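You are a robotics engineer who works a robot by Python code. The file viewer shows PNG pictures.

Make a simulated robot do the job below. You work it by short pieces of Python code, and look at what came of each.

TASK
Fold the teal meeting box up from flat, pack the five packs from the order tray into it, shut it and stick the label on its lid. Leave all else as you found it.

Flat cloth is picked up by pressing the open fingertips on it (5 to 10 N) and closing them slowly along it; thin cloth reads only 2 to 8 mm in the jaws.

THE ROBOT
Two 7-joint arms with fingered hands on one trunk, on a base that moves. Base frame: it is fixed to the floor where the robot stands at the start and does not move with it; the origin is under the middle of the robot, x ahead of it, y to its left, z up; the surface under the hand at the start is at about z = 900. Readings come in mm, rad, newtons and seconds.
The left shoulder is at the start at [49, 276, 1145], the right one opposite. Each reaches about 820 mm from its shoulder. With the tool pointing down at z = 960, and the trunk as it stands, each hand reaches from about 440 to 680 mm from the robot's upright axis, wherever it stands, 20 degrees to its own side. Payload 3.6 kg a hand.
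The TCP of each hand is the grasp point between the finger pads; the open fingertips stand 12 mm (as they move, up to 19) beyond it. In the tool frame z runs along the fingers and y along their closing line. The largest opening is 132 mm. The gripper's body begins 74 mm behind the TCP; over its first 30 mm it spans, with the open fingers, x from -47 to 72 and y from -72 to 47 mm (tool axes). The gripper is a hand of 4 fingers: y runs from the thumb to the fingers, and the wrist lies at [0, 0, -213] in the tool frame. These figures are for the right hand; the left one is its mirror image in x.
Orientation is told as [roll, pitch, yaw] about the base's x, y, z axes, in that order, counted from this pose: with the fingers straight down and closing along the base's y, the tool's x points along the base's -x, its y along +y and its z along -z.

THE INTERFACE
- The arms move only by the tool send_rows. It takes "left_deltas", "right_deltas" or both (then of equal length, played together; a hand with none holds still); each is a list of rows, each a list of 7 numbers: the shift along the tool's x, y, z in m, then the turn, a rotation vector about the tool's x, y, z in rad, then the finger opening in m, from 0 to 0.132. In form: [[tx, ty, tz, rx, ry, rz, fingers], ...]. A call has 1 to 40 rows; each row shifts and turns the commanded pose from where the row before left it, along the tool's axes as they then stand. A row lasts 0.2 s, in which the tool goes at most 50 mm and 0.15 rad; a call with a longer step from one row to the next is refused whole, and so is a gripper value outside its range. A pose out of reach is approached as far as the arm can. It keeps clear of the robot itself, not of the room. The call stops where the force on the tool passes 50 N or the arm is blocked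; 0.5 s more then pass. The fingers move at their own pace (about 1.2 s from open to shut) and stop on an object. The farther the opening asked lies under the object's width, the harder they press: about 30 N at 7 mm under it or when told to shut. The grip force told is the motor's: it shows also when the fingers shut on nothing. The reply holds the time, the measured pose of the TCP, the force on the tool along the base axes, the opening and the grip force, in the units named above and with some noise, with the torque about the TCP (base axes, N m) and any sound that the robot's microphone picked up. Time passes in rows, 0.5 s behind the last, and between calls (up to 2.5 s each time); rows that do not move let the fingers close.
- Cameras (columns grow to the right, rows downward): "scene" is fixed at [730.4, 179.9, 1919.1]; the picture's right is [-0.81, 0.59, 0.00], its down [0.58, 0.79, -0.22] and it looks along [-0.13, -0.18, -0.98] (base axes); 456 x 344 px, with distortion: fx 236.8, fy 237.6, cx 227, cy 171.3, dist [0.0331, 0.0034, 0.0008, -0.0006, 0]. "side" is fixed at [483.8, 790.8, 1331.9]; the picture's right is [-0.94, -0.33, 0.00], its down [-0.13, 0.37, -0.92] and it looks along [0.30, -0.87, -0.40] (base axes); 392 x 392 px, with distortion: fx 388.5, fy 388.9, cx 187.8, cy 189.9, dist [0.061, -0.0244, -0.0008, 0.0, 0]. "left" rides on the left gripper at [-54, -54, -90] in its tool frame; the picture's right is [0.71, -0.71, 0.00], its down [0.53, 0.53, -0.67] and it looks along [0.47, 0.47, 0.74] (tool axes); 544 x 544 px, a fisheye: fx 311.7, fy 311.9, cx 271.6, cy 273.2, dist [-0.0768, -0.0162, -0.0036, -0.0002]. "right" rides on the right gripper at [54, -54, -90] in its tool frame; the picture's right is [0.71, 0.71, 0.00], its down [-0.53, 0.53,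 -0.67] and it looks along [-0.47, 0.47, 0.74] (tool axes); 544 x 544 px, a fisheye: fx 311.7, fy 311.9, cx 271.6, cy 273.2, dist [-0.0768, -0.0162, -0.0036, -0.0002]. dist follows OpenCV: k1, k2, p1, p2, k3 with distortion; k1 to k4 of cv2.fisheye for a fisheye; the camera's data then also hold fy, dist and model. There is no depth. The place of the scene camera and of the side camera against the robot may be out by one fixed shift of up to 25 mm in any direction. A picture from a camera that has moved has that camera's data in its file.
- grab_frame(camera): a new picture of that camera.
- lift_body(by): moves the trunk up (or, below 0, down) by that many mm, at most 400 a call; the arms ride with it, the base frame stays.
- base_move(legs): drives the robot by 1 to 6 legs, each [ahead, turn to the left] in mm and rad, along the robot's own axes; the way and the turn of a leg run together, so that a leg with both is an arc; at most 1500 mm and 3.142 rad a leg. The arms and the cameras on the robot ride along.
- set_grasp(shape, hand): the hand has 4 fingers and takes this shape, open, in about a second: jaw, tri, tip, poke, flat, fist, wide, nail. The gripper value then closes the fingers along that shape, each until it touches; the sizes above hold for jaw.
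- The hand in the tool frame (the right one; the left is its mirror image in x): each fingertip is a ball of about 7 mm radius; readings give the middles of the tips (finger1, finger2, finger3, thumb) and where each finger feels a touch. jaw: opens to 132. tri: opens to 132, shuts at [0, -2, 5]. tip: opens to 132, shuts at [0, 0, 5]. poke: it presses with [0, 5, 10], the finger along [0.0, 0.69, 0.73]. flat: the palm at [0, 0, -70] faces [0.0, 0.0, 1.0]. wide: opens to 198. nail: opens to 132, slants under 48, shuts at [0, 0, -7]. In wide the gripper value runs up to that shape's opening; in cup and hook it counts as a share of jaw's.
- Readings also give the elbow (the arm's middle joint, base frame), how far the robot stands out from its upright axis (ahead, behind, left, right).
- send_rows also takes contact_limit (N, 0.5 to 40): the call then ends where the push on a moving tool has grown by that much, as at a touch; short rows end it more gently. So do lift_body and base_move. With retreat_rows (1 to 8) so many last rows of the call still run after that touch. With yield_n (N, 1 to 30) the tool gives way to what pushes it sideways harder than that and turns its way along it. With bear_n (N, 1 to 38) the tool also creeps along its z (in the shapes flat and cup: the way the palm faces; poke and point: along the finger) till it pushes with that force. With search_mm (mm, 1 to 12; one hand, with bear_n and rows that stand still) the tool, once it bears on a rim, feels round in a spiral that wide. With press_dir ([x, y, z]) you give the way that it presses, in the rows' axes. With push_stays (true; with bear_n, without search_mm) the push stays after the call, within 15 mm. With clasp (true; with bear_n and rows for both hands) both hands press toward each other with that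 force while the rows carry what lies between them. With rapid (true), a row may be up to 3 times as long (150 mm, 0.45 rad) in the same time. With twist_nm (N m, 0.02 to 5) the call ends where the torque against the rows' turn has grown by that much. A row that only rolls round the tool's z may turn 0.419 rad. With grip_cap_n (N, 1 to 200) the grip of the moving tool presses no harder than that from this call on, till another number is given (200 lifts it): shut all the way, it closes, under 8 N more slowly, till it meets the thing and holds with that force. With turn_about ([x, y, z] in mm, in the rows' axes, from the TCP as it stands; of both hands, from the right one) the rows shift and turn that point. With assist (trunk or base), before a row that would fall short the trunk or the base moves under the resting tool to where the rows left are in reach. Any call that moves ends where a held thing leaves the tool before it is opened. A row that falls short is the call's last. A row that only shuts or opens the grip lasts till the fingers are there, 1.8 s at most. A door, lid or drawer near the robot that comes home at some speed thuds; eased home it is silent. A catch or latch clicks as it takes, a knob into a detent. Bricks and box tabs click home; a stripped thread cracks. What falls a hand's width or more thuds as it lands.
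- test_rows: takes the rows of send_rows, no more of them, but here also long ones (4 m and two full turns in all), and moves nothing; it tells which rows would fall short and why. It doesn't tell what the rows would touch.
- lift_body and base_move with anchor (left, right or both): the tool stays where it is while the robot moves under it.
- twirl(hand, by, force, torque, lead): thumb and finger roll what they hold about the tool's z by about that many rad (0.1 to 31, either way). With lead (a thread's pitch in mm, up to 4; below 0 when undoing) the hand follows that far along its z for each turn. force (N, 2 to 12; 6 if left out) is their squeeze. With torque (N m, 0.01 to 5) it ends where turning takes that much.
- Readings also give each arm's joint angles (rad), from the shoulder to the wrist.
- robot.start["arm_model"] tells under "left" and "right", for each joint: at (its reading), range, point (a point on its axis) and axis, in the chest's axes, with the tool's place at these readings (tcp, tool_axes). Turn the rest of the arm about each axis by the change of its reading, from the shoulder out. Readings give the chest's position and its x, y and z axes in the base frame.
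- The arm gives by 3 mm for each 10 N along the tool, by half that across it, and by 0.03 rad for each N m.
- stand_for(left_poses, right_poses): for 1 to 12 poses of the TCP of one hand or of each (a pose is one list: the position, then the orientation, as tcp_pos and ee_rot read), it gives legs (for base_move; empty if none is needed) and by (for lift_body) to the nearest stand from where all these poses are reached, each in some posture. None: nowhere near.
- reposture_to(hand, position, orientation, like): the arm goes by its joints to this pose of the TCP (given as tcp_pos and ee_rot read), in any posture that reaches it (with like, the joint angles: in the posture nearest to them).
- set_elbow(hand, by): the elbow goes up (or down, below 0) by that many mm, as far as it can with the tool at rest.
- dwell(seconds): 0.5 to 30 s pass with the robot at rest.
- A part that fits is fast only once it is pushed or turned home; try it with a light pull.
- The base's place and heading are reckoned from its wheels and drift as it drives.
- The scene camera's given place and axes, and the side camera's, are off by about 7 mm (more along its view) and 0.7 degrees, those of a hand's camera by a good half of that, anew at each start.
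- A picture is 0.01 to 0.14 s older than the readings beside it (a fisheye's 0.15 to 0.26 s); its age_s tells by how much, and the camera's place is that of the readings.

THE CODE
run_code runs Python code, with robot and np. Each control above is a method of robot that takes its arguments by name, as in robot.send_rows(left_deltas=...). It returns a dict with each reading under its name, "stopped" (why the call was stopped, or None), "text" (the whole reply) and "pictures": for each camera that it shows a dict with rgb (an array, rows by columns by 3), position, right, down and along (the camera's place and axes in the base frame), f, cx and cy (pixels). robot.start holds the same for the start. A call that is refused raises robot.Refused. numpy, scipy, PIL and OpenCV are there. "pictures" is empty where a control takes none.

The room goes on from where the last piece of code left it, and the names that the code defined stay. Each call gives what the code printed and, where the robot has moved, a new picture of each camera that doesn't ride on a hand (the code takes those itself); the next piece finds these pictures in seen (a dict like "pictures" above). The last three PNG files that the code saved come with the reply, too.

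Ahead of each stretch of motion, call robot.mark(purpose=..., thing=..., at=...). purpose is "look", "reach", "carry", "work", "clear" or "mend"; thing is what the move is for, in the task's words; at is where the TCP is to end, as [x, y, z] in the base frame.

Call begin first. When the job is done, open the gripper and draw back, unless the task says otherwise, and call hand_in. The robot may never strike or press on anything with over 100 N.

Request:
begin()

```text
The code runs in /workdir/runs/start0.
time_s: 0.0
left_tcp_pos: [352.4, -40.4, 1035.7]
left_ee_rot: [0.001, 0.0, 0.001]
left_contact_force: [0.6, 0.7, -0.8]
left_wrist_torque: [-0.03, 0.01, -0.01]
left_grip_width: 131.9
left_grasp_force: 0.0
left_shape: jaw
left_fingertips: [[-72.6, 0.1, 5.4], [0.1, 72.8, 4.9], [73.5, 0.1, 5.0], [0.4, -72.8, 5.5]]
left_joint angles: [1.724, 0.332, -1.058, 1.651, -1.435, 1.775, 0.122]
left_elbow: [359.1, 243.1, 1188.5]
right_tcp_pos: [341.5, -429.1, 1044.0]
right_ee_rot: [0.001, 0.0, 0.0]
right_contact_force: [-0.2, -1.3, -0.7]
right_wrist_torque: [0.0, 0.01, 0.01]
right_grip_width: 132.2
right_grasp_force: 0.0
right_shape: jaw
right_fingertips: [[72.4, 0.1, 5.1], [0.2, 71.9, 5.2], [-71.2, 0.8, 5.5], [0.6, -73.3, 4.6]]
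right_joint angles: [0.761, 1.731, -0.379, 2.066, 1.899, -1.752, -0.909]
right_elbow: [103.2, -579.7, 1198.9]
trunk travel left (down, up): [-400.0, 276.0]
robot x, y, heading: [-0.7, 0.4, 0.001]
stands out: [433.0, 255.0, 343.0, 652.0]
chest position: [8.7, -1.1, 1123.3]
chest axes: [[0.9992, 0.0, -0.0388], [0.0, 1.0, 0.0001], [0.0388, -0.0001, 0.9992]]
at 0 s; pictures: scene, side
```

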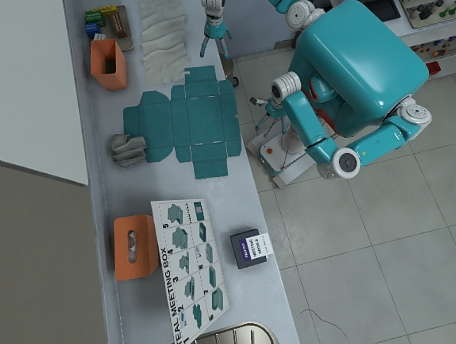

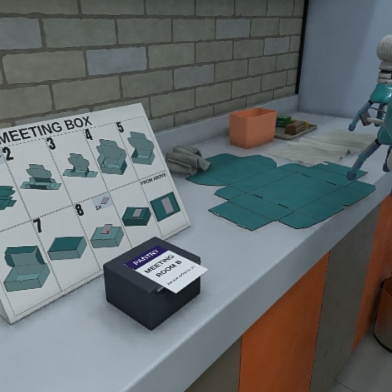

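```python
import numpy as np, cv2, json
from PIL import Image
print(robot.start.keys())
for k,v in robot.start.items():
    if k not in('pictures','text'): print(k, v)
def save(name, rgb, s=1, box=None):
    im=Image.fromarray(rgb)
    if box: im=im.crop(box)
    im=im.resize((int(im.width*s),int(im.height*s)),Image.BICUBIC)
    im.save(name)
P=robot.start['pictures']
for k,v in P.items(): print(k,{a:b for a,b in v.items() if a!='rgb'})
save('scene.png',P['scene']['rgb'],3)
L=robot.grab_frame(camera='left'); R=robot.grab_frame(camera='right')
print(L.keys())
L=L['pictures']['left']; R=R['pictures']['right']
print({a:b for a,b in L.items() if a!='rgb'})
save('l.png',L['rgb'],2); save('r.png',R['rgb'],2)
```

```text
dict_keys(['stopped', 'text', 'time_s', 'left_tcp_pos', 'left_ee_rot', 'left_contact_force', 'left_wrist_torque', 'left_grip_width', 'left_grasp_force', 'left_shape', 'left_fingertips', 'left_joint angles', 'left_elbow', 'right_tcp_pos', 'right_ee_rot', 'right_contact_force', 'right_wrist_torque', 'right_grip_width', 'right_grasp_force', 'right_shape', 'right_fingertips', 'right_joint angles', 'right_elbow', 'trunk travel left (down, up)', 'robot x, y, heading', 'stands out', 'chest position', 'chest axes', 'pictures', 'arm_model'])
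stopped None
time_s 0.0
left_tcp_pos [352.4, -40.4, 1035.7]
left_ee_rot [0.001, 0.0, 0.001]
left_contact_force [0.6, 0.7, -0.8]
left_wrist_torque [-0.03, 0.01, -0.01]
left_grip_width 131.9
left_grasp_force 0.0
left_shape jaw
left_fingertips [[-72.6, 0.1, 5.4], [0.1, 72.8, 4.9], [73.5, 0.1, 5.0], [0.4, -72.8, 5.5]]
left_joint angles [1.724, 0.332, -1.058, 1.651, -1.435, 1.775, 0.122]
left_elbow [359.1, 243.1, 1188.5]
right_tcp_pos [341.5, -429.1, 1044.0]
right_ee_rot [0.001, 0.0, 0.0]
right_contact_force [-0.2, -1.3, -0.7]
right_wrist_torque [0.0, 0.01, 0.01]
right_grip_width 132.2
right_grasp_force 0.0
right_shape jaw
right_fingertips [[72.4, 0.1, 5.1], [0.2, 71.9, 5.2], [-71.2, 0.8, 5.5], [0.6, -73.3, 4.6]]
right_joint angles [0.761, 1.731, -0.379, 2.066, 1.899, -1.752, -0.909]
right_elbow [103.2, -579.7, 1198.9]
trunk travel left (down, up) [-400.0, 276.0]
robot x, y, heading [-0.7, 0.4, 0.001]
stands out [433.0, 255.0, 343.0, 652.0]
chest position [8.7, -1.1, 1123.3]
chest axes [[0.9992, 0.0, -0.0388], [0.0, 1.0, 0.0001], [0.0388, -0.0001, 0.9992]]
arm_model {'left': {'at': [1.72404, 0.33109, -1.05732, 1.65143, -1.43396, 1.7743, 0.1227], 'range': [[-1.15192, 2.96706], [-0.40143, 2.56563], [-2.56563, 2.56563], [0.03491, 2.51327], [-2.86234, 2.86234], [-2.00713, 2.00713], [-3.00197, 3.00197]], 'point': [[19.1, 214.6, 1.5], [38.9, 275.8, 23.6], [131.4, 274.4, 38.2], [345.7, 242.6, 78.3], [362.5, 150.2, 101.5], [337.4, -40.1, 140.1], [339.6, -40.1, 85.2]], 'axis': [[0.0002, -0.9554, -0.2955], [-0.1534, -0.292, 0.944], [-0.9877, 0.0154, -0.1557], [0.1488, -0.2153, -0.9651], [0.1279, 0.972, -0.1971], [0.9917, -0.1226, 0.039], [-0.0393, -0.0001, 0.9992]], 'slides': [False, False, False, False, False, False, False], 'tcp': [345.8, -40.1, -72.6], 'tool_axes': [[-0.9992, 0.0001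, -0.0393], [0.0001, 1.0, 0.0001], [0.0393, 0.0001, -0.9992]]}, 'right': {'at': [0.76184, 1.73154, -0.37891, 2.06612, 1.89857, -1.75161, -0.90879], 'range': [[-1.15192, 2.96706], [-0.40143, 2.56563], [-2.56563, 2.56563], [0.03491, 2.51327], [-2.86234, 2.86234], [-2.00713, 2.00713], [-3.00197, 3.00197]], 'point': [[19.1, -214.5, 1.5], [32.9, -280.9, 6.8], [41.9, -372.2, 25.2], [89.7, -580.7, 78.3], [175.8, -547.7, 107.5], [326.3, -429.3, 148.6], [328.4, -429.3, 93.6]], 'axis': [[-0.0002, -0.9553, 0.2956], [-0.7231, -0.204, -0.6599], [0.0956, -0.9758, 0.1969], [-0.3681, 0.1491, 0.9178], [0.7683, 0.6048, 0.2099], [0.6143, -0.7887, 0.0238], [0.0388, 0.0001, -0.9992]], 'slides': [False, False, False, False, False, False, False], 'tcp': [334.5, -429.3, -64.2], 'tool_axes': [[-0.9992, -0.0002, -0.0388], [-0.0002, 1.0, 0.0001], [0.0388, 0.0001, -0.9992]]}}
scene {'position': array([ 730.4,  179.9, 1919.1]), 'right': array([-0.805 ,  0.5933,  0.    ]), 'down': array([ 0.5787,  0.7852, -0.2202]), 'along': array([-0.1306, -0.1773, -0.9755]), 'f': 236.8, 'cx': 227.0, 'cy': 171.3, 'fy': 237.6, 'dist': array([ 0.0331,  0.0034,  0.0008, -0.0006,  0.    ]), 'model': 'radial', 'age_s': 0.051}
right {'position': array([ 287.6, -484.2, 1134.3]), 'right': array([-7.074e-01,  7.068e-01, -1.000e-04]), 'down': array([0.5256, 0.5261, 0.6685]), 'along': array([ 0.4726,  0.4729, -0.7437]), 'f': 311.7, 'cx': 271.6, 'cy': 273.2, 'fy': 311.9, 'dist': array([-0.0768, -0.0162, -0.0036, -0.0002]), 'model': 'fisheye', 'age_s': 0.2}
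left {'position': array([ 404.6,  -94.2, 1126.5]), 'right': array([-0.7082, -0.706 ,  0.0008]), 'down': array([-0.525 ,  0.5274,  0.6679]), 'along': array([-0.472 ,  0.4727, -0.7442]), 'f': 311.7, 'cx': 271.6, 'cy': 273.2, 'fy': 311.9, 'dist': array([-0.0768, -0.0162, -0.0036, -0.0002]), 'model': 'fisheye', 'age_s': 0.255}
side {'position': array([ 483.8,  790.8, 1331.9]), 'right': array([-0.9432, -0.3321,  0.    ]), 'down': array([-0.1319,  0.3745, -0.9178]), 'along': array([ 0.3048, -0.8657, -0.3971]), 'f': 388.5, 'cx': 187.8, 'cy': 189.9, 'fy': 388.9, 'dist': array([ 0.061 , -0.0244, -0.0008,  0.    ,  0.    ]), 'model': 'radial', 'age_s': 0.093}
dict_keys(['stopped', 'text', 'taken', 'pictures'])
{'position': array([ 404.6,  -94.2, 1126.5]), 'right': array([-0.7082, -0.706 ,  0.0008]), 'down': array([-0.525 ,  0.5274,  0.6679]), 'along': array([-0.472 ,  0.4727, -0.7442]), 'f': 311.7, 'cx': 271.6, 'cy': 273.2, 'fy': 311.9, 'dist': array([-0.0768, -0.0162, -0.0036, -0.0002]), 'model': 'fisheye', 'age_s': 0.255}
at 0 s; pictures: scene.png, l.png, r.png
```

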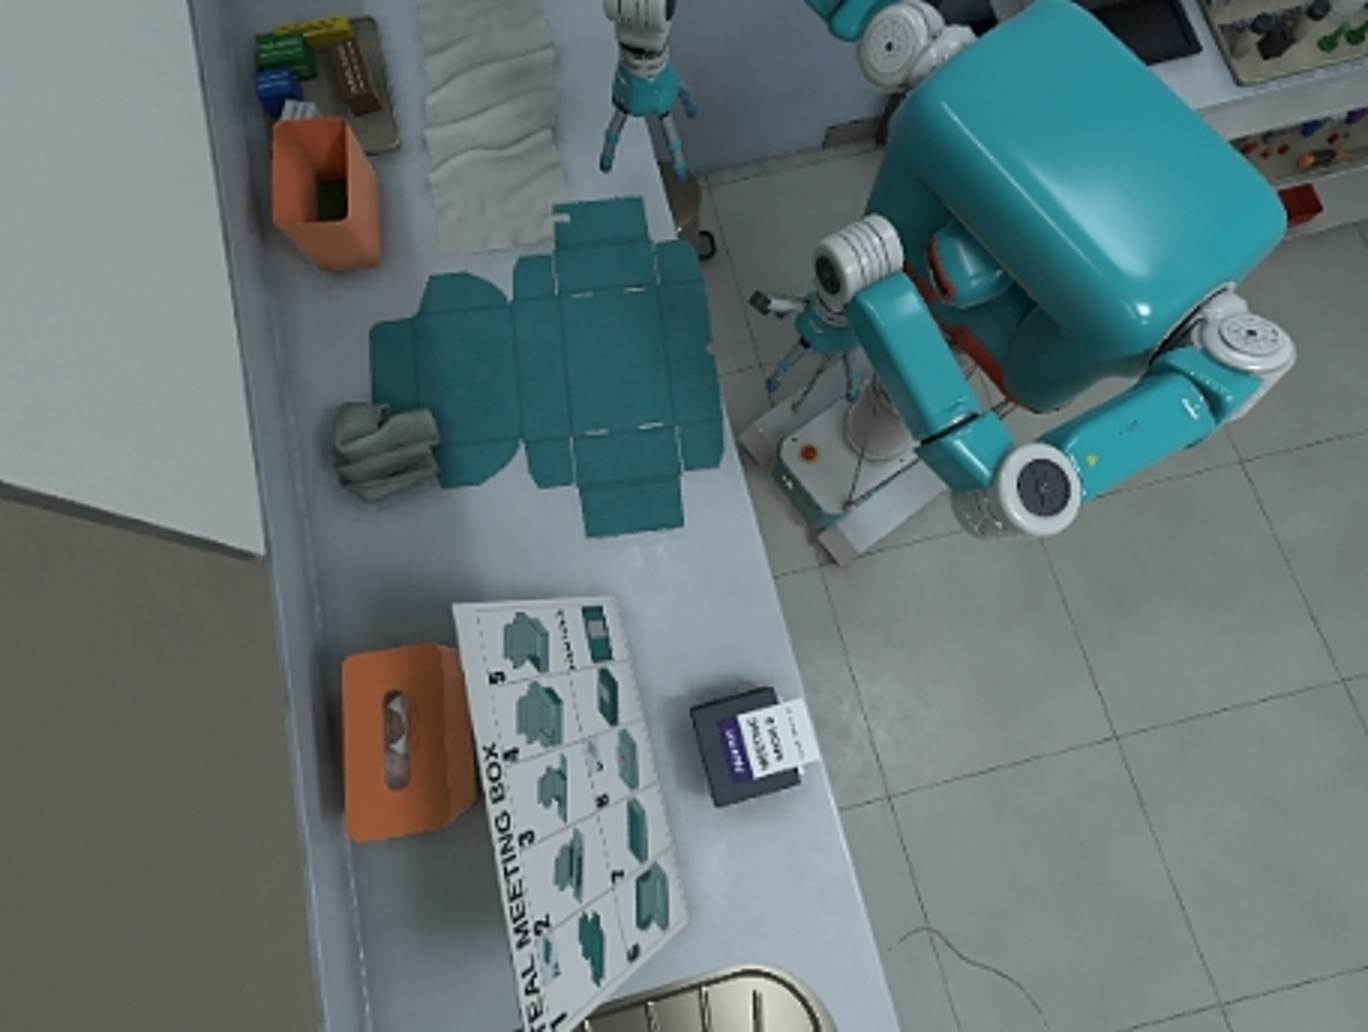

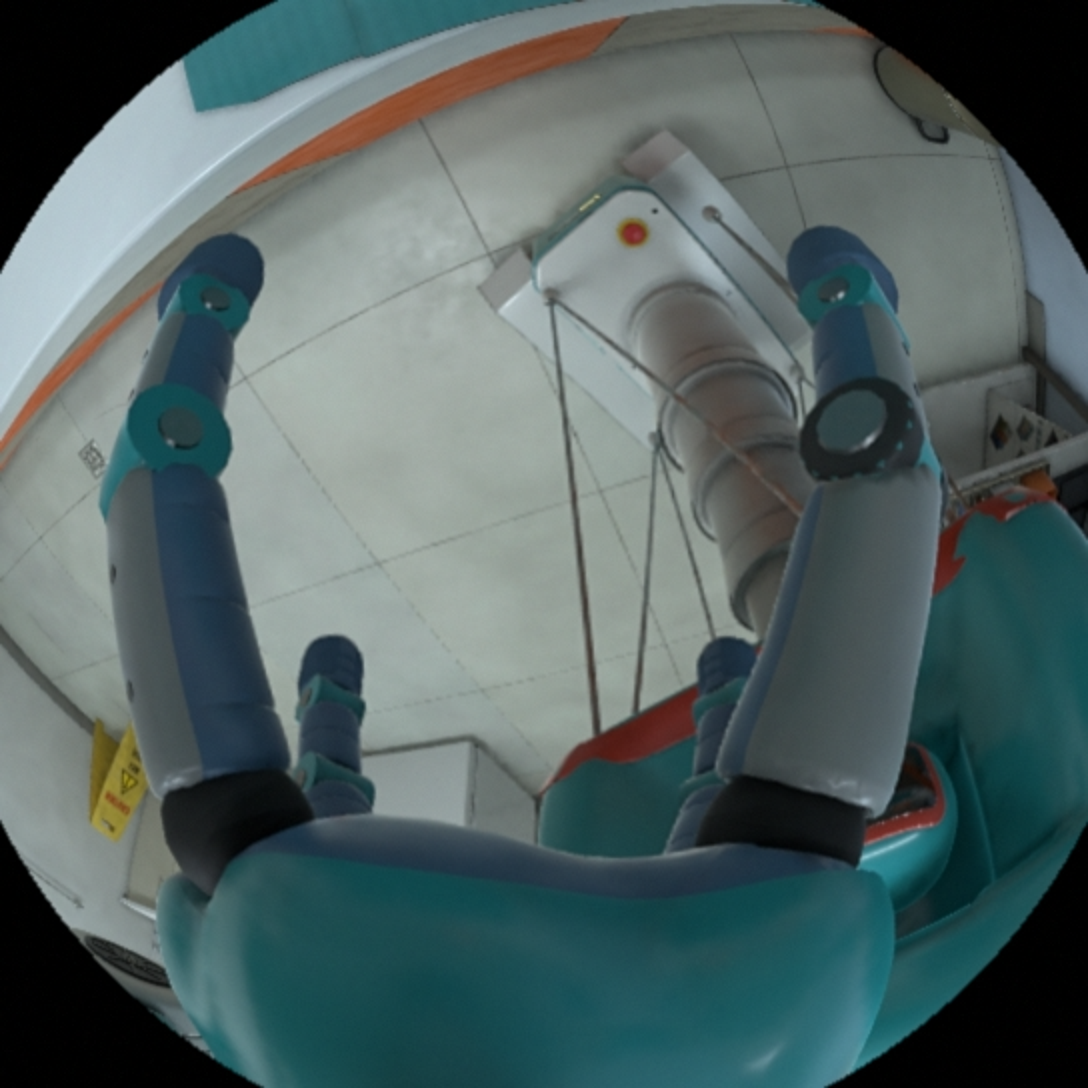

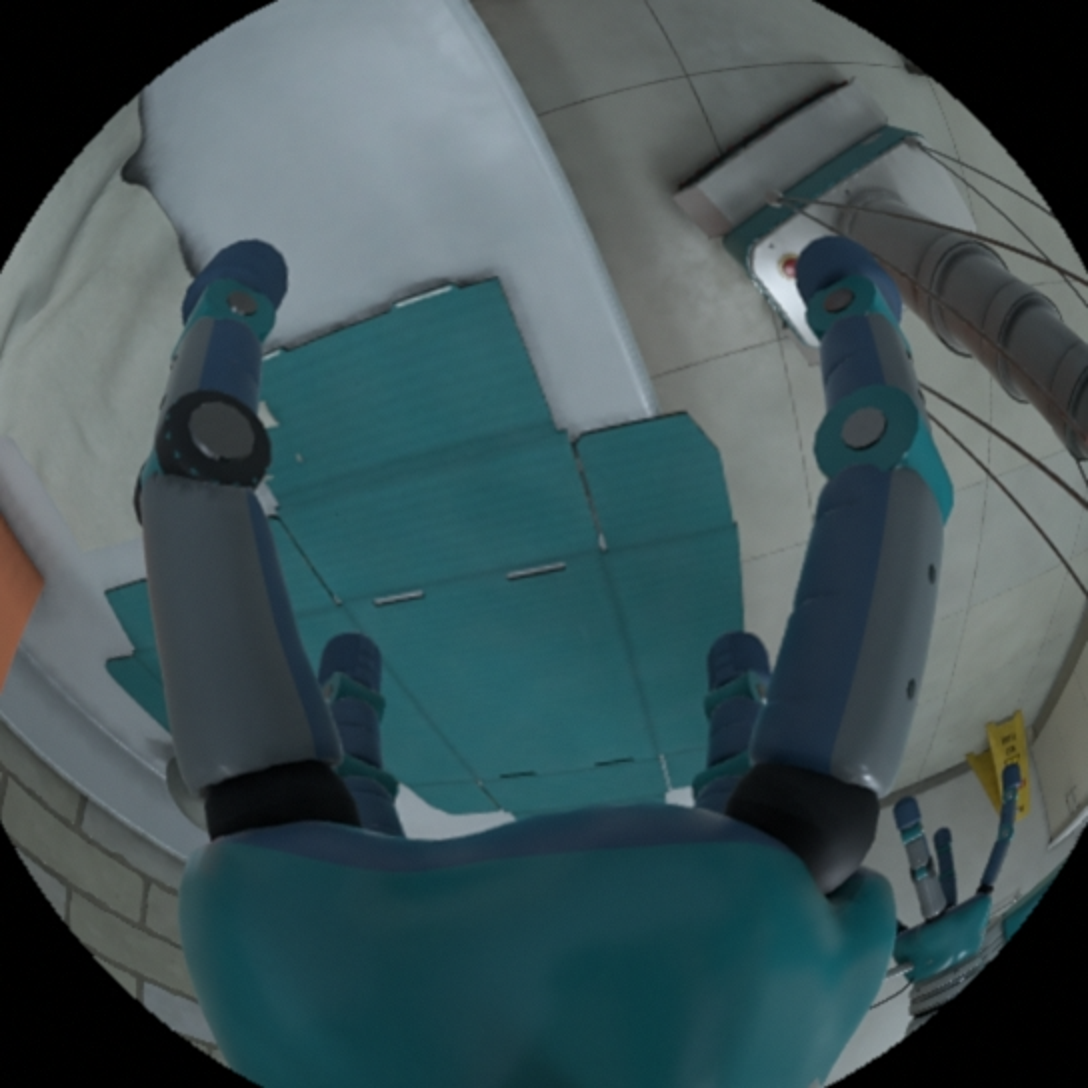

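```python
from scipy.spatial.transform import Rotation as Rot
def grab(c,n=1):
    ps=[robot.grab_frame(camera=c)['pictures'][c] for i in range(n)]
    p=dict(ps[-1]); p['rgbf']=np.mean([q['rgb'].astype(np.float32) for q in ps],0); p['rgb']=np.clip(p['rgbf']+.5,0,255).astype(np.uint8); return p
def camR(c): return np.array([c['right'],c['down'],c['along']],float)
def proj(c,X):
    X=np.asarray(X,float); sh=X.shape[:-1]; Y=(X.reshape(-1,3)-c['position'])@camR(c).T
    d=c['dist']
    if c['model']=='fisheye':
        r=np.hypot(Y[:,0],Y[:,1])+1e-9; th=np.arctan2(r,Y[:,2]); t2=th*th
        td=th*(1+d[0]*t2+d[1]*t2**2+d[2]*t2**3+d[3]*t2**4); td=np.where(th>1.35,9,td)
        x=Y[:,0]/r*td; y=Y[:,1]/r*td
    else:
        z=np.maximum(Y[:,2],1e-3); a=Y[:,0]/z;b=Y[:,1]/z; r2=a*a+b*b; k=1+d[0]*r2+d[1]*r2*r2+d[4]*r2**3
        k=np.where(r2>2.5,9,k)
        x=a*k+2*d[2]*a*b+d[3]*(r2+2*a*a); y=b*k+d[2]*(r2+2*b*b)+2*d[3]*a*b
    return np.stack([x*c['f']+c['cx'],y*c['fy']+c['cy']],-1).reshape(sh+(2,))
def ray(c,uv):
    uv=np.asarray(uv,float).reshape(-1,1,2); K=np.array([[c['f'],0,c['cx']],[0,c['fy'],c['cy']],[0,0,1]])
    if c['model']=='fisheye': n=cv2.fisheye.undistortPoints(uv,K,np.array(c['dist'],float))
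    else: n=cv2.undistortPoints(uv,K,np.array(c['dist'],float))
    n=n.reshape(-1,2); v=np.c_[n,np.ones(len(n))]@camR(c); return v/np.linalg.norm(v,axis=1)[:,None]
def onz(c,uv,z):
    v=ray(c,uv); t=(z-c['position'][2])/v[:,2]; return c['position']+v*t[:,None]
def tri(*pairs):
    A=np.zeros((3,3));b=np.zeros(3);ls=[]
    for c,uv in pairs:
        v=ray(c,uv)[0]; M=np.eye(3)-np.outer(v,v); A+=M; b+=M@c['position']; ls.append((M,c['position']))
    x=np.linalg.solve(A,b); return x,[round(float(np.linalg.norm(M@(x-p))),1) for M,p in ls]
def plane_img(c,o,ex,ey,w,h,res):
    u,v=np.meshgrid(np.arange(int(w/res))*res,np.arange(int(h/res))*res)
    X=np.array(o)+u[...,None]*np.array(ex)+v[...,None]*np.array(ey)
    m=proj(c,X).astype(np.float32)
    return cv2.remap(c['rgb'],m[...,0],m[...,1],cv2.INTER_CUBIC)
def gain(im,g=1.4): return np.clip(im.astype(float)*g,0,255).astype(np.uint8)
def ortho(c,x0,x1,y0,y1,z,res=1.0,step=50,g=1.3):
    # up = +x, left = +y
    im=gain(plane_img(c,[x1,y1,z],[0,-1,0],[-1,0,0],y1-y0,x1-x0,res),g).copy()
    for x in range(int(np.ceil(x0/step)*step),int(x1),step):
        for y in range(int(np.ceil(y0/step)*step),int(y1),step):
            cv2.circle(im,(int((y1-y)/res),int((x1-x)/res)),1,(255,255,0),-1)
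        cv2.putText(im,str(x),(0,int((x1-x)/res)+4),0,.4,(255,0,0),1)
    for y in range(int(np.ceil(y0/step)*step),int(y1),step):
        cv2.putText(im,str(y),(int((y1-y)/res)-14,12),0,.4,(255,0,0),1)
    return im
SC0=grab('scene',16); SD0=grab('side',16); R0=grab('right',4); L0=grab('left',4)
save('a.png',ortho(SC0,200,1200,-900,700,900,1.1))
save('b.png',gain(SD0['rgb'],1.2),6,(0,95,200,330))
save('c.png',gain(np.rot90(SC0['rgb'][190:344,140:245],-1),1.3),9)
```

```text
at 0 s; pictures: a.png, b.png, c.png
```

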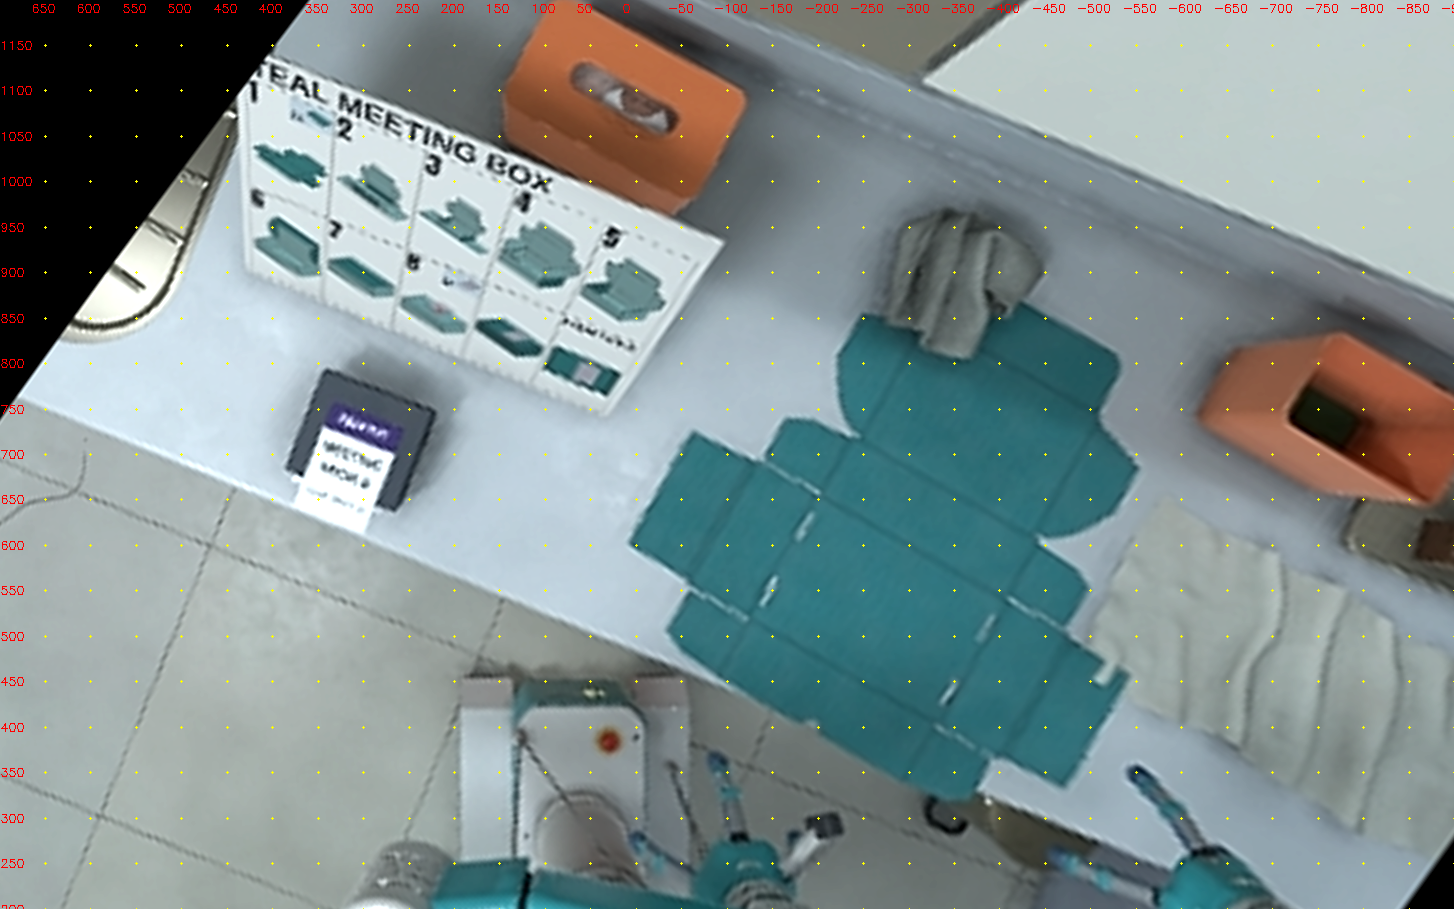

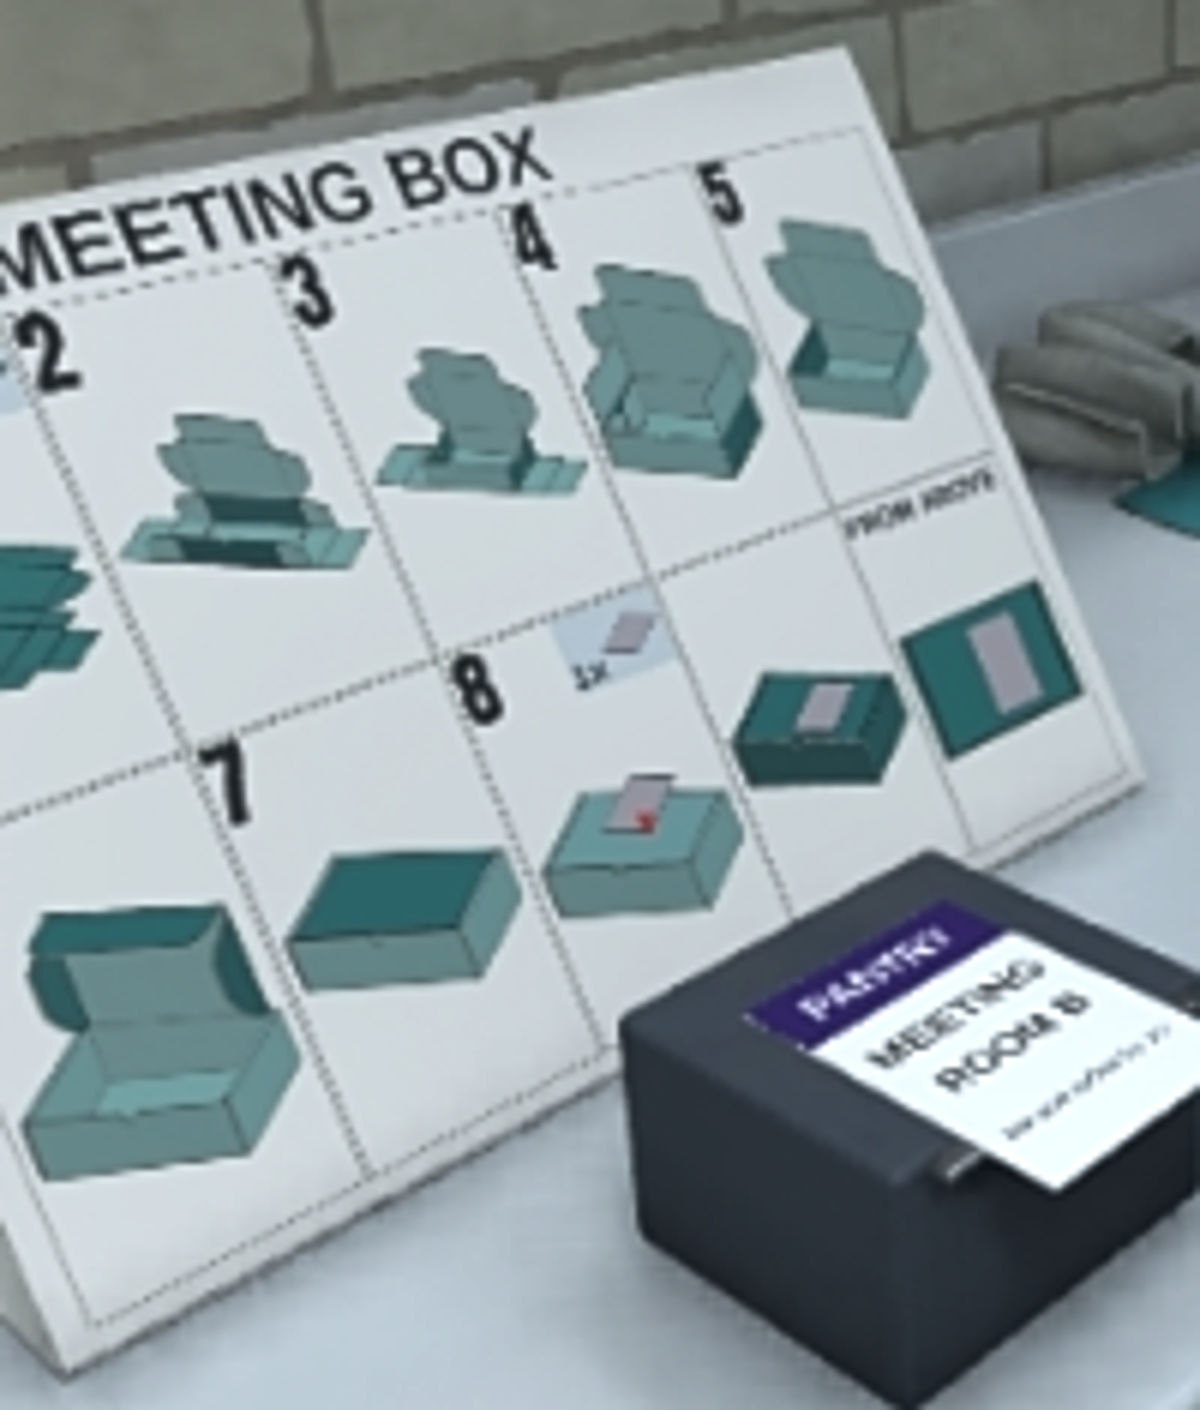

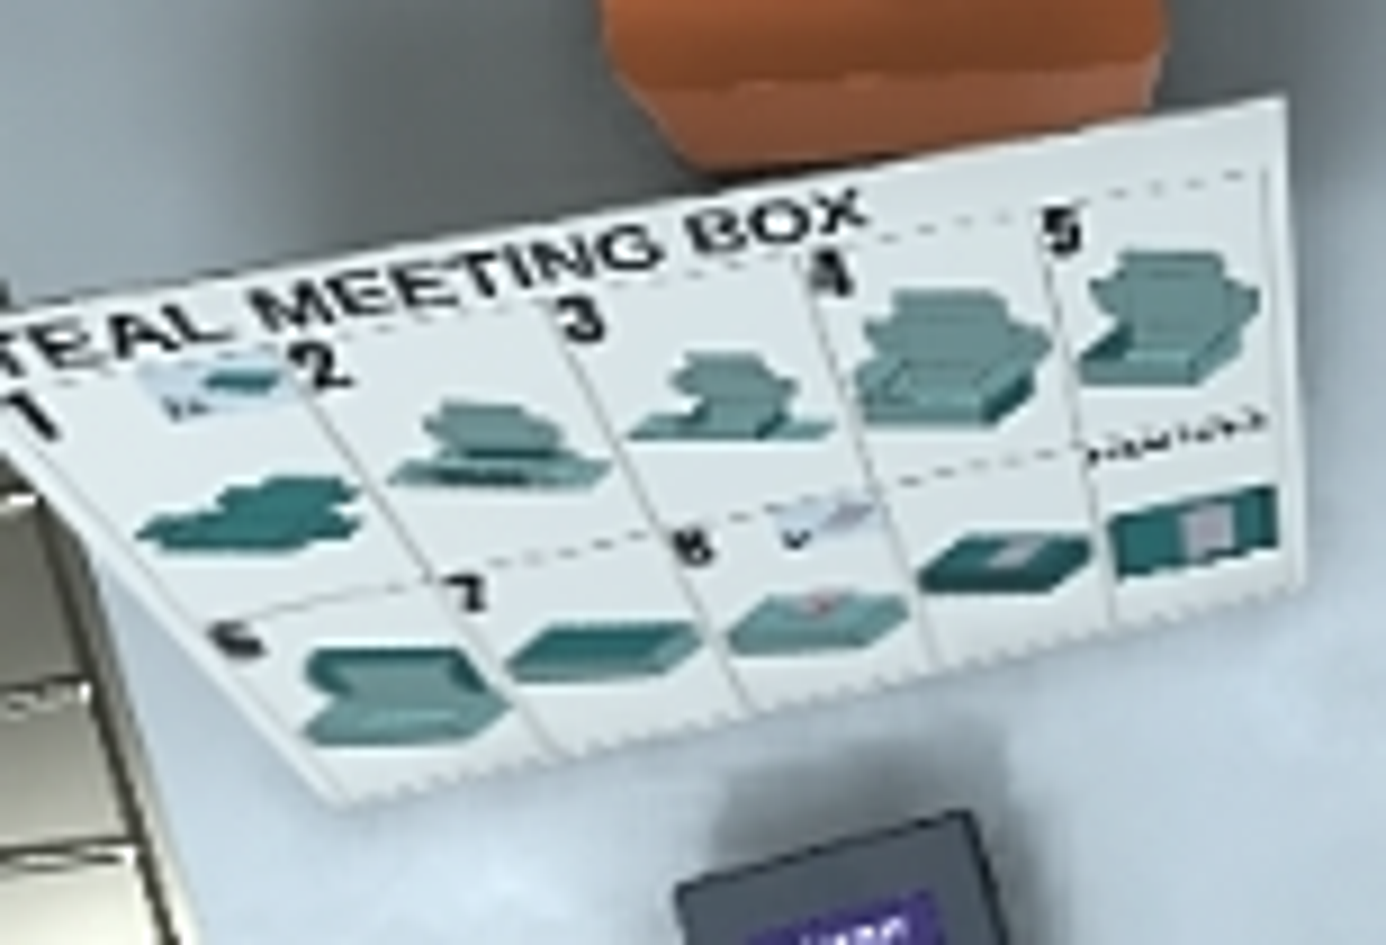

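```python
save('a.png',ortho(R0,250,950,-700,50,900,0.7))
save('b.png',gain(SD0['rgb'],1.3),6,(150,95,392,250))
save('c.png',gain(SC0['rgb'],1.4),7,(70,0,260,190))
```

```text
at 0 s; pictures: a.png, b.png, c.png
```

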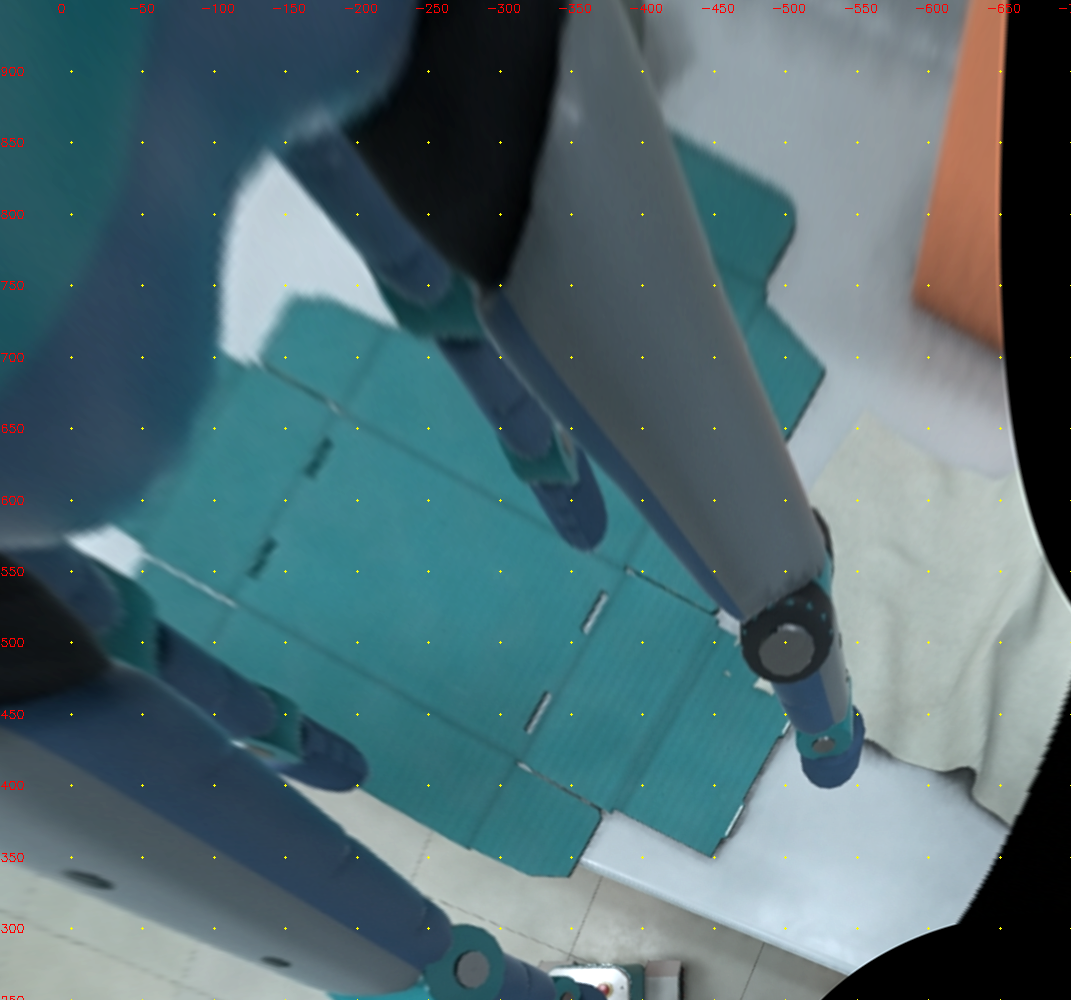

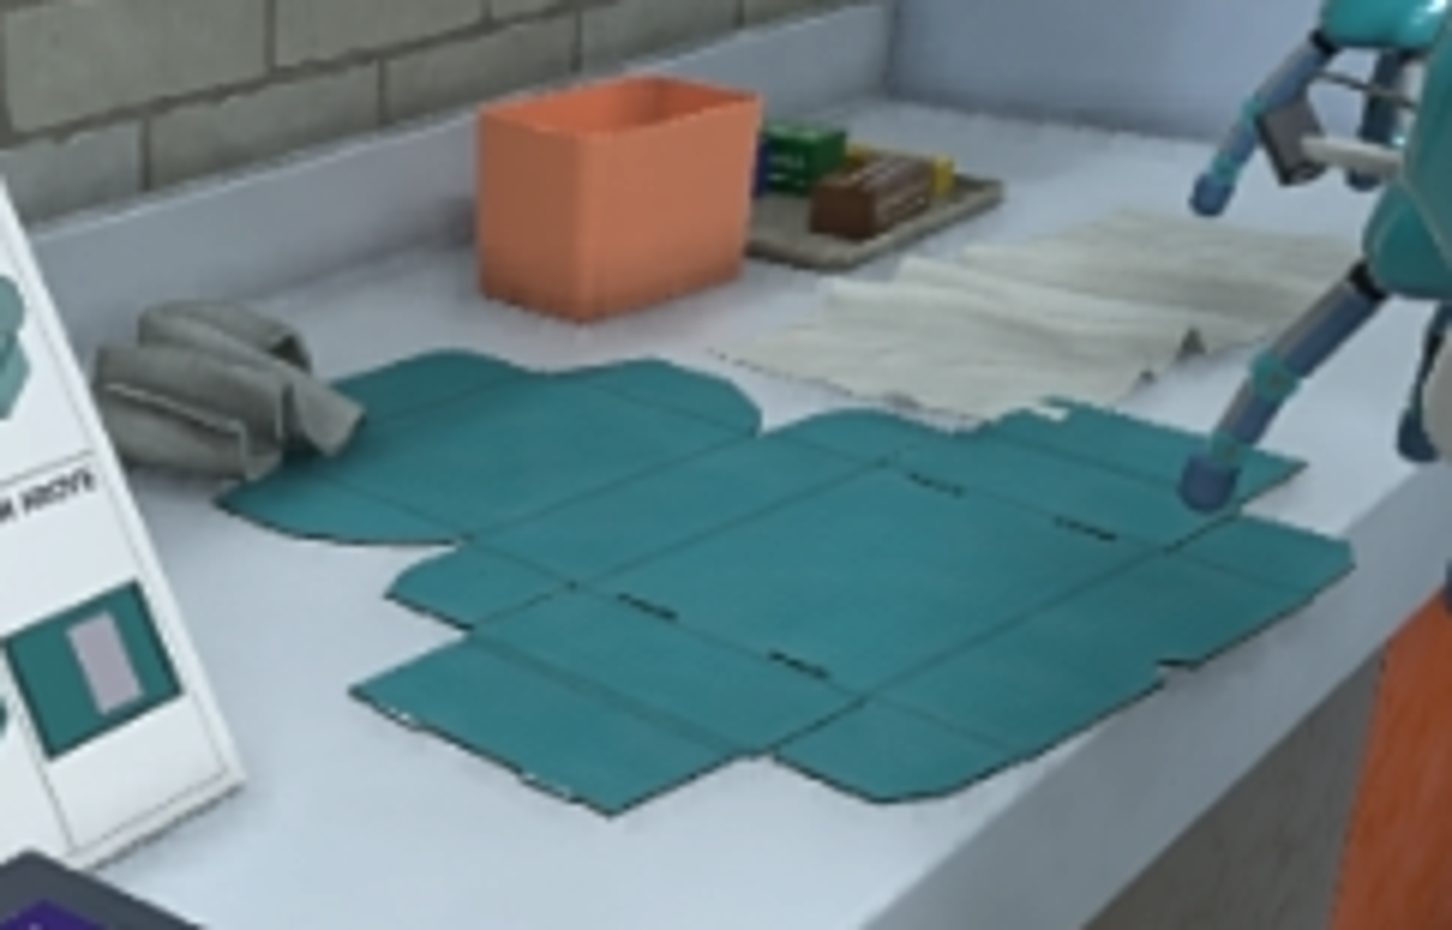

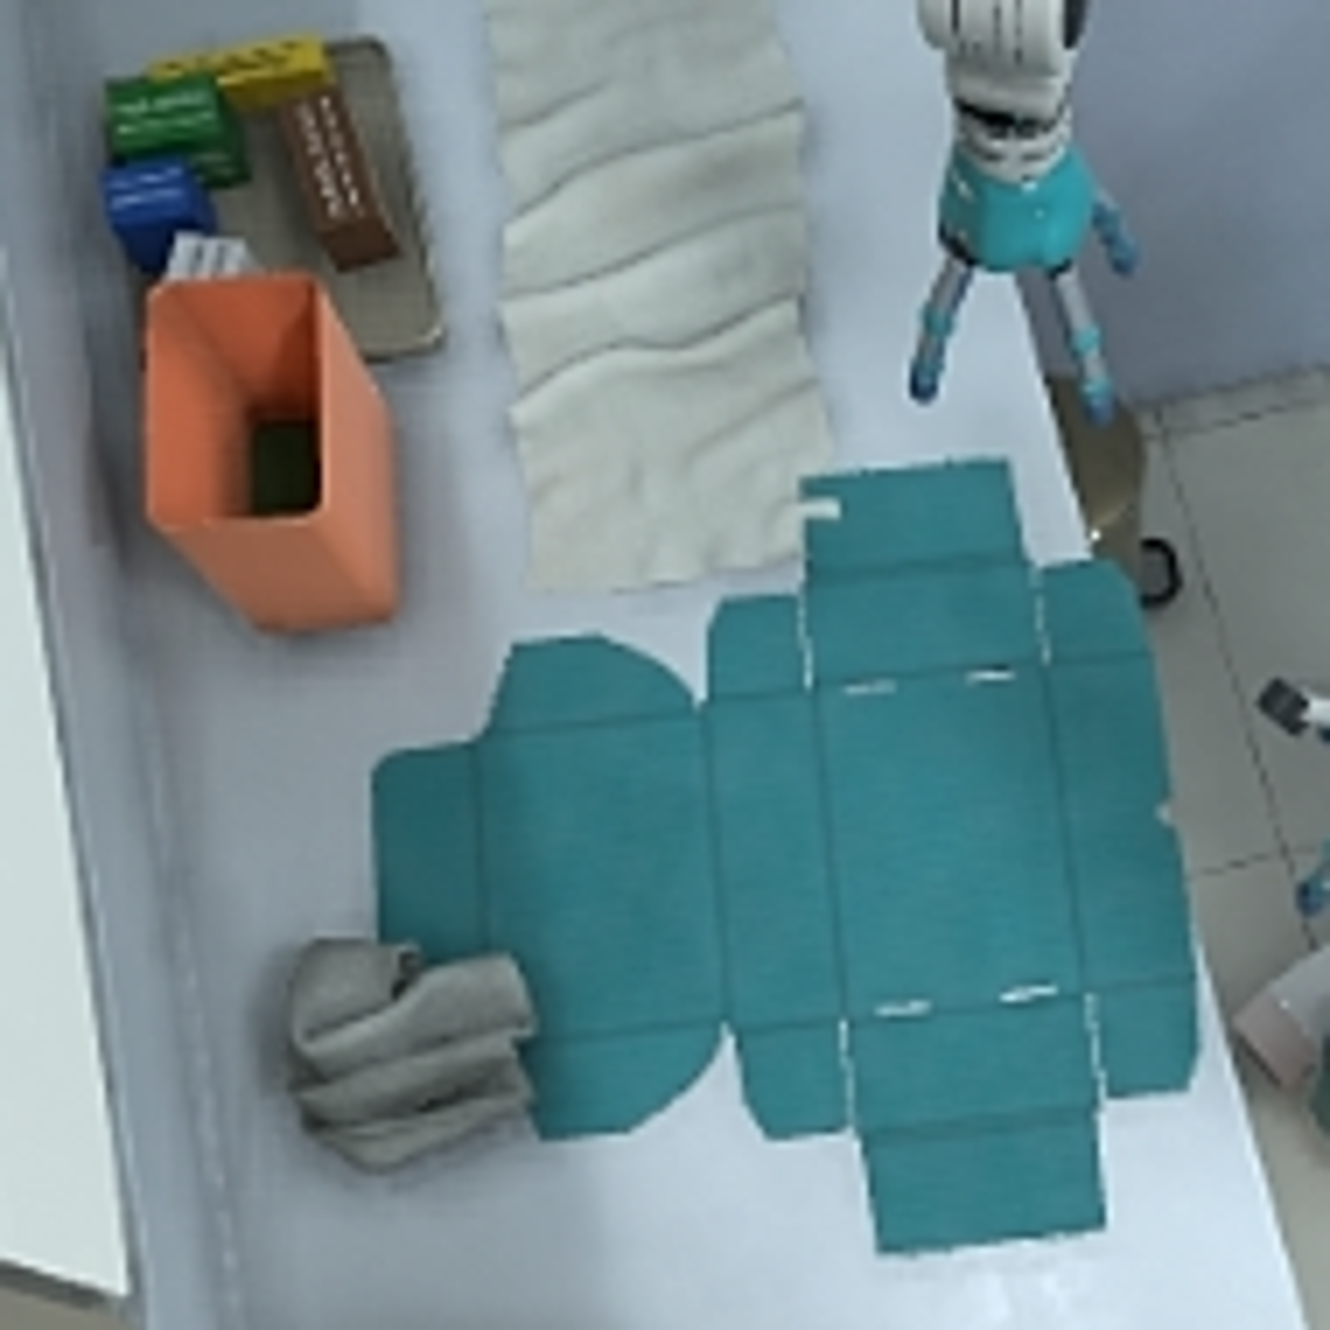

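```python
def rpy2R(r): return Rot.from_euler('xyz',r).as_matrix()@np.diag([-1.,1,-1])
def R2rpy(R): return Rot.from_matrix(R@np.diag([-1.,1,-1])).as_euler('xyz')
def zoom(c,box,s,g=1.3,pts=None,tick=10,lines=None):
    x0,y0,x1,y1=box
    M=np.array([[s,0,-x0*s],[0,s,-y0*s]],float)
    im=gain(cv2.warpAffine(c['rgb'],M,(int((x1-x0)*s),int((y1-y0)*s)),flags=cv2.INTER_CUBIC),g).copy()
    if tick:
        for x in range(int(np.ceil(x0/tick)*tick),int(x1),tick):
            cv2.line(im,(int((x-x0)*s),0),(int((x-x0)*s),6),(255,0,0),1); cv2.putText(im,str(x),(int((x-x0)*s)-12,18),0,.38,(255,0,0),1)
        for y in range(int(np.ceil(y0/tick)*tick),int(y1),tick):
            cv2.line(im,(0,int((y-y0)*s)),(6,int((y-y0)*s)),(255,0,0),1); cv2.putText(im,str(y),(8,int((y-y0)*s)+4),0,.38,(255,0,0),1)
    if pts is not None:
        for u,v in proj(c,np.array(pts,float).reshape(-1,3)):
            if abs(u)<3000 and abs(v)<3000: cv2.drawMarker(im,(int(round((u-x0)*s)),int(round((v-y0)*s))),(255,0,255),cv2.MARKER_CROSS,9,1)
    if lines is not None:
        for l in lines:
            l=np.array(l,float); q=np.concatenate([np.linspace(l[i],l[i+1],8) for i in range(len(l)-1)])
            uv=(proj(c,q)-[x0,y0])*s
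            if np.abs(uv).max()<4000: cv2.polylines(im,[np.round(uv*4).astype(np.int32)],False,(255,255,0),1,cv2.LINE_AA,2)
    return im
def tipsW(st,h): return np.array(st[h+'_tcp_pos'])+np.array(st[h+'_fingertips'])@rpy2R(st[h+'_ee_rot']).T
S0=robot.start
T=np.r_[tipsW(S0,'left'),tipsW(S0,'right')]; print(T)
print(proj(R0,T[4:]),proj(L0,T[:4]))
save('a.png',zoom(SC0,(160,0,320,160),8,pts=T))
save('b.png',zoom(SD0,(270,90,392,230),9,pts=T))
save('c.png',zoom(R0,(60,90,480,430),3.3,pts=T,tick=20))
```

```text
[[ 424.9998583   -40.22200012 1030.3001027 ]
 [ 352.2271952    32.4047272  1030.87280244]
 [ 278.89993175  -40.36850009 1030.7001025 ]
 [ 352.07279465 -113.1948272  1030.12720276]
 [ 269.1        -428.99490005 1038.90010255]
 [ 341.3        -357.19483595 1038.87190259]
 [ 412.7        -428.2945004  1038.50080275]
 [ 340.9        -502.39536335 1039.32670231]]
[[422.29158696 144.57589773]
 [369.02060262 332.01890415]
 [179.2872297  331.90406111]
 [123.62824855 141.26412719]] [[119.72341949 138.95135453]
 [172.71918263 330.63229871]
 [367.8070349  330.64952681]
 [418.31405893 137.21230203]]
at 0 s; pictures: a.png, b.png, c.png
```

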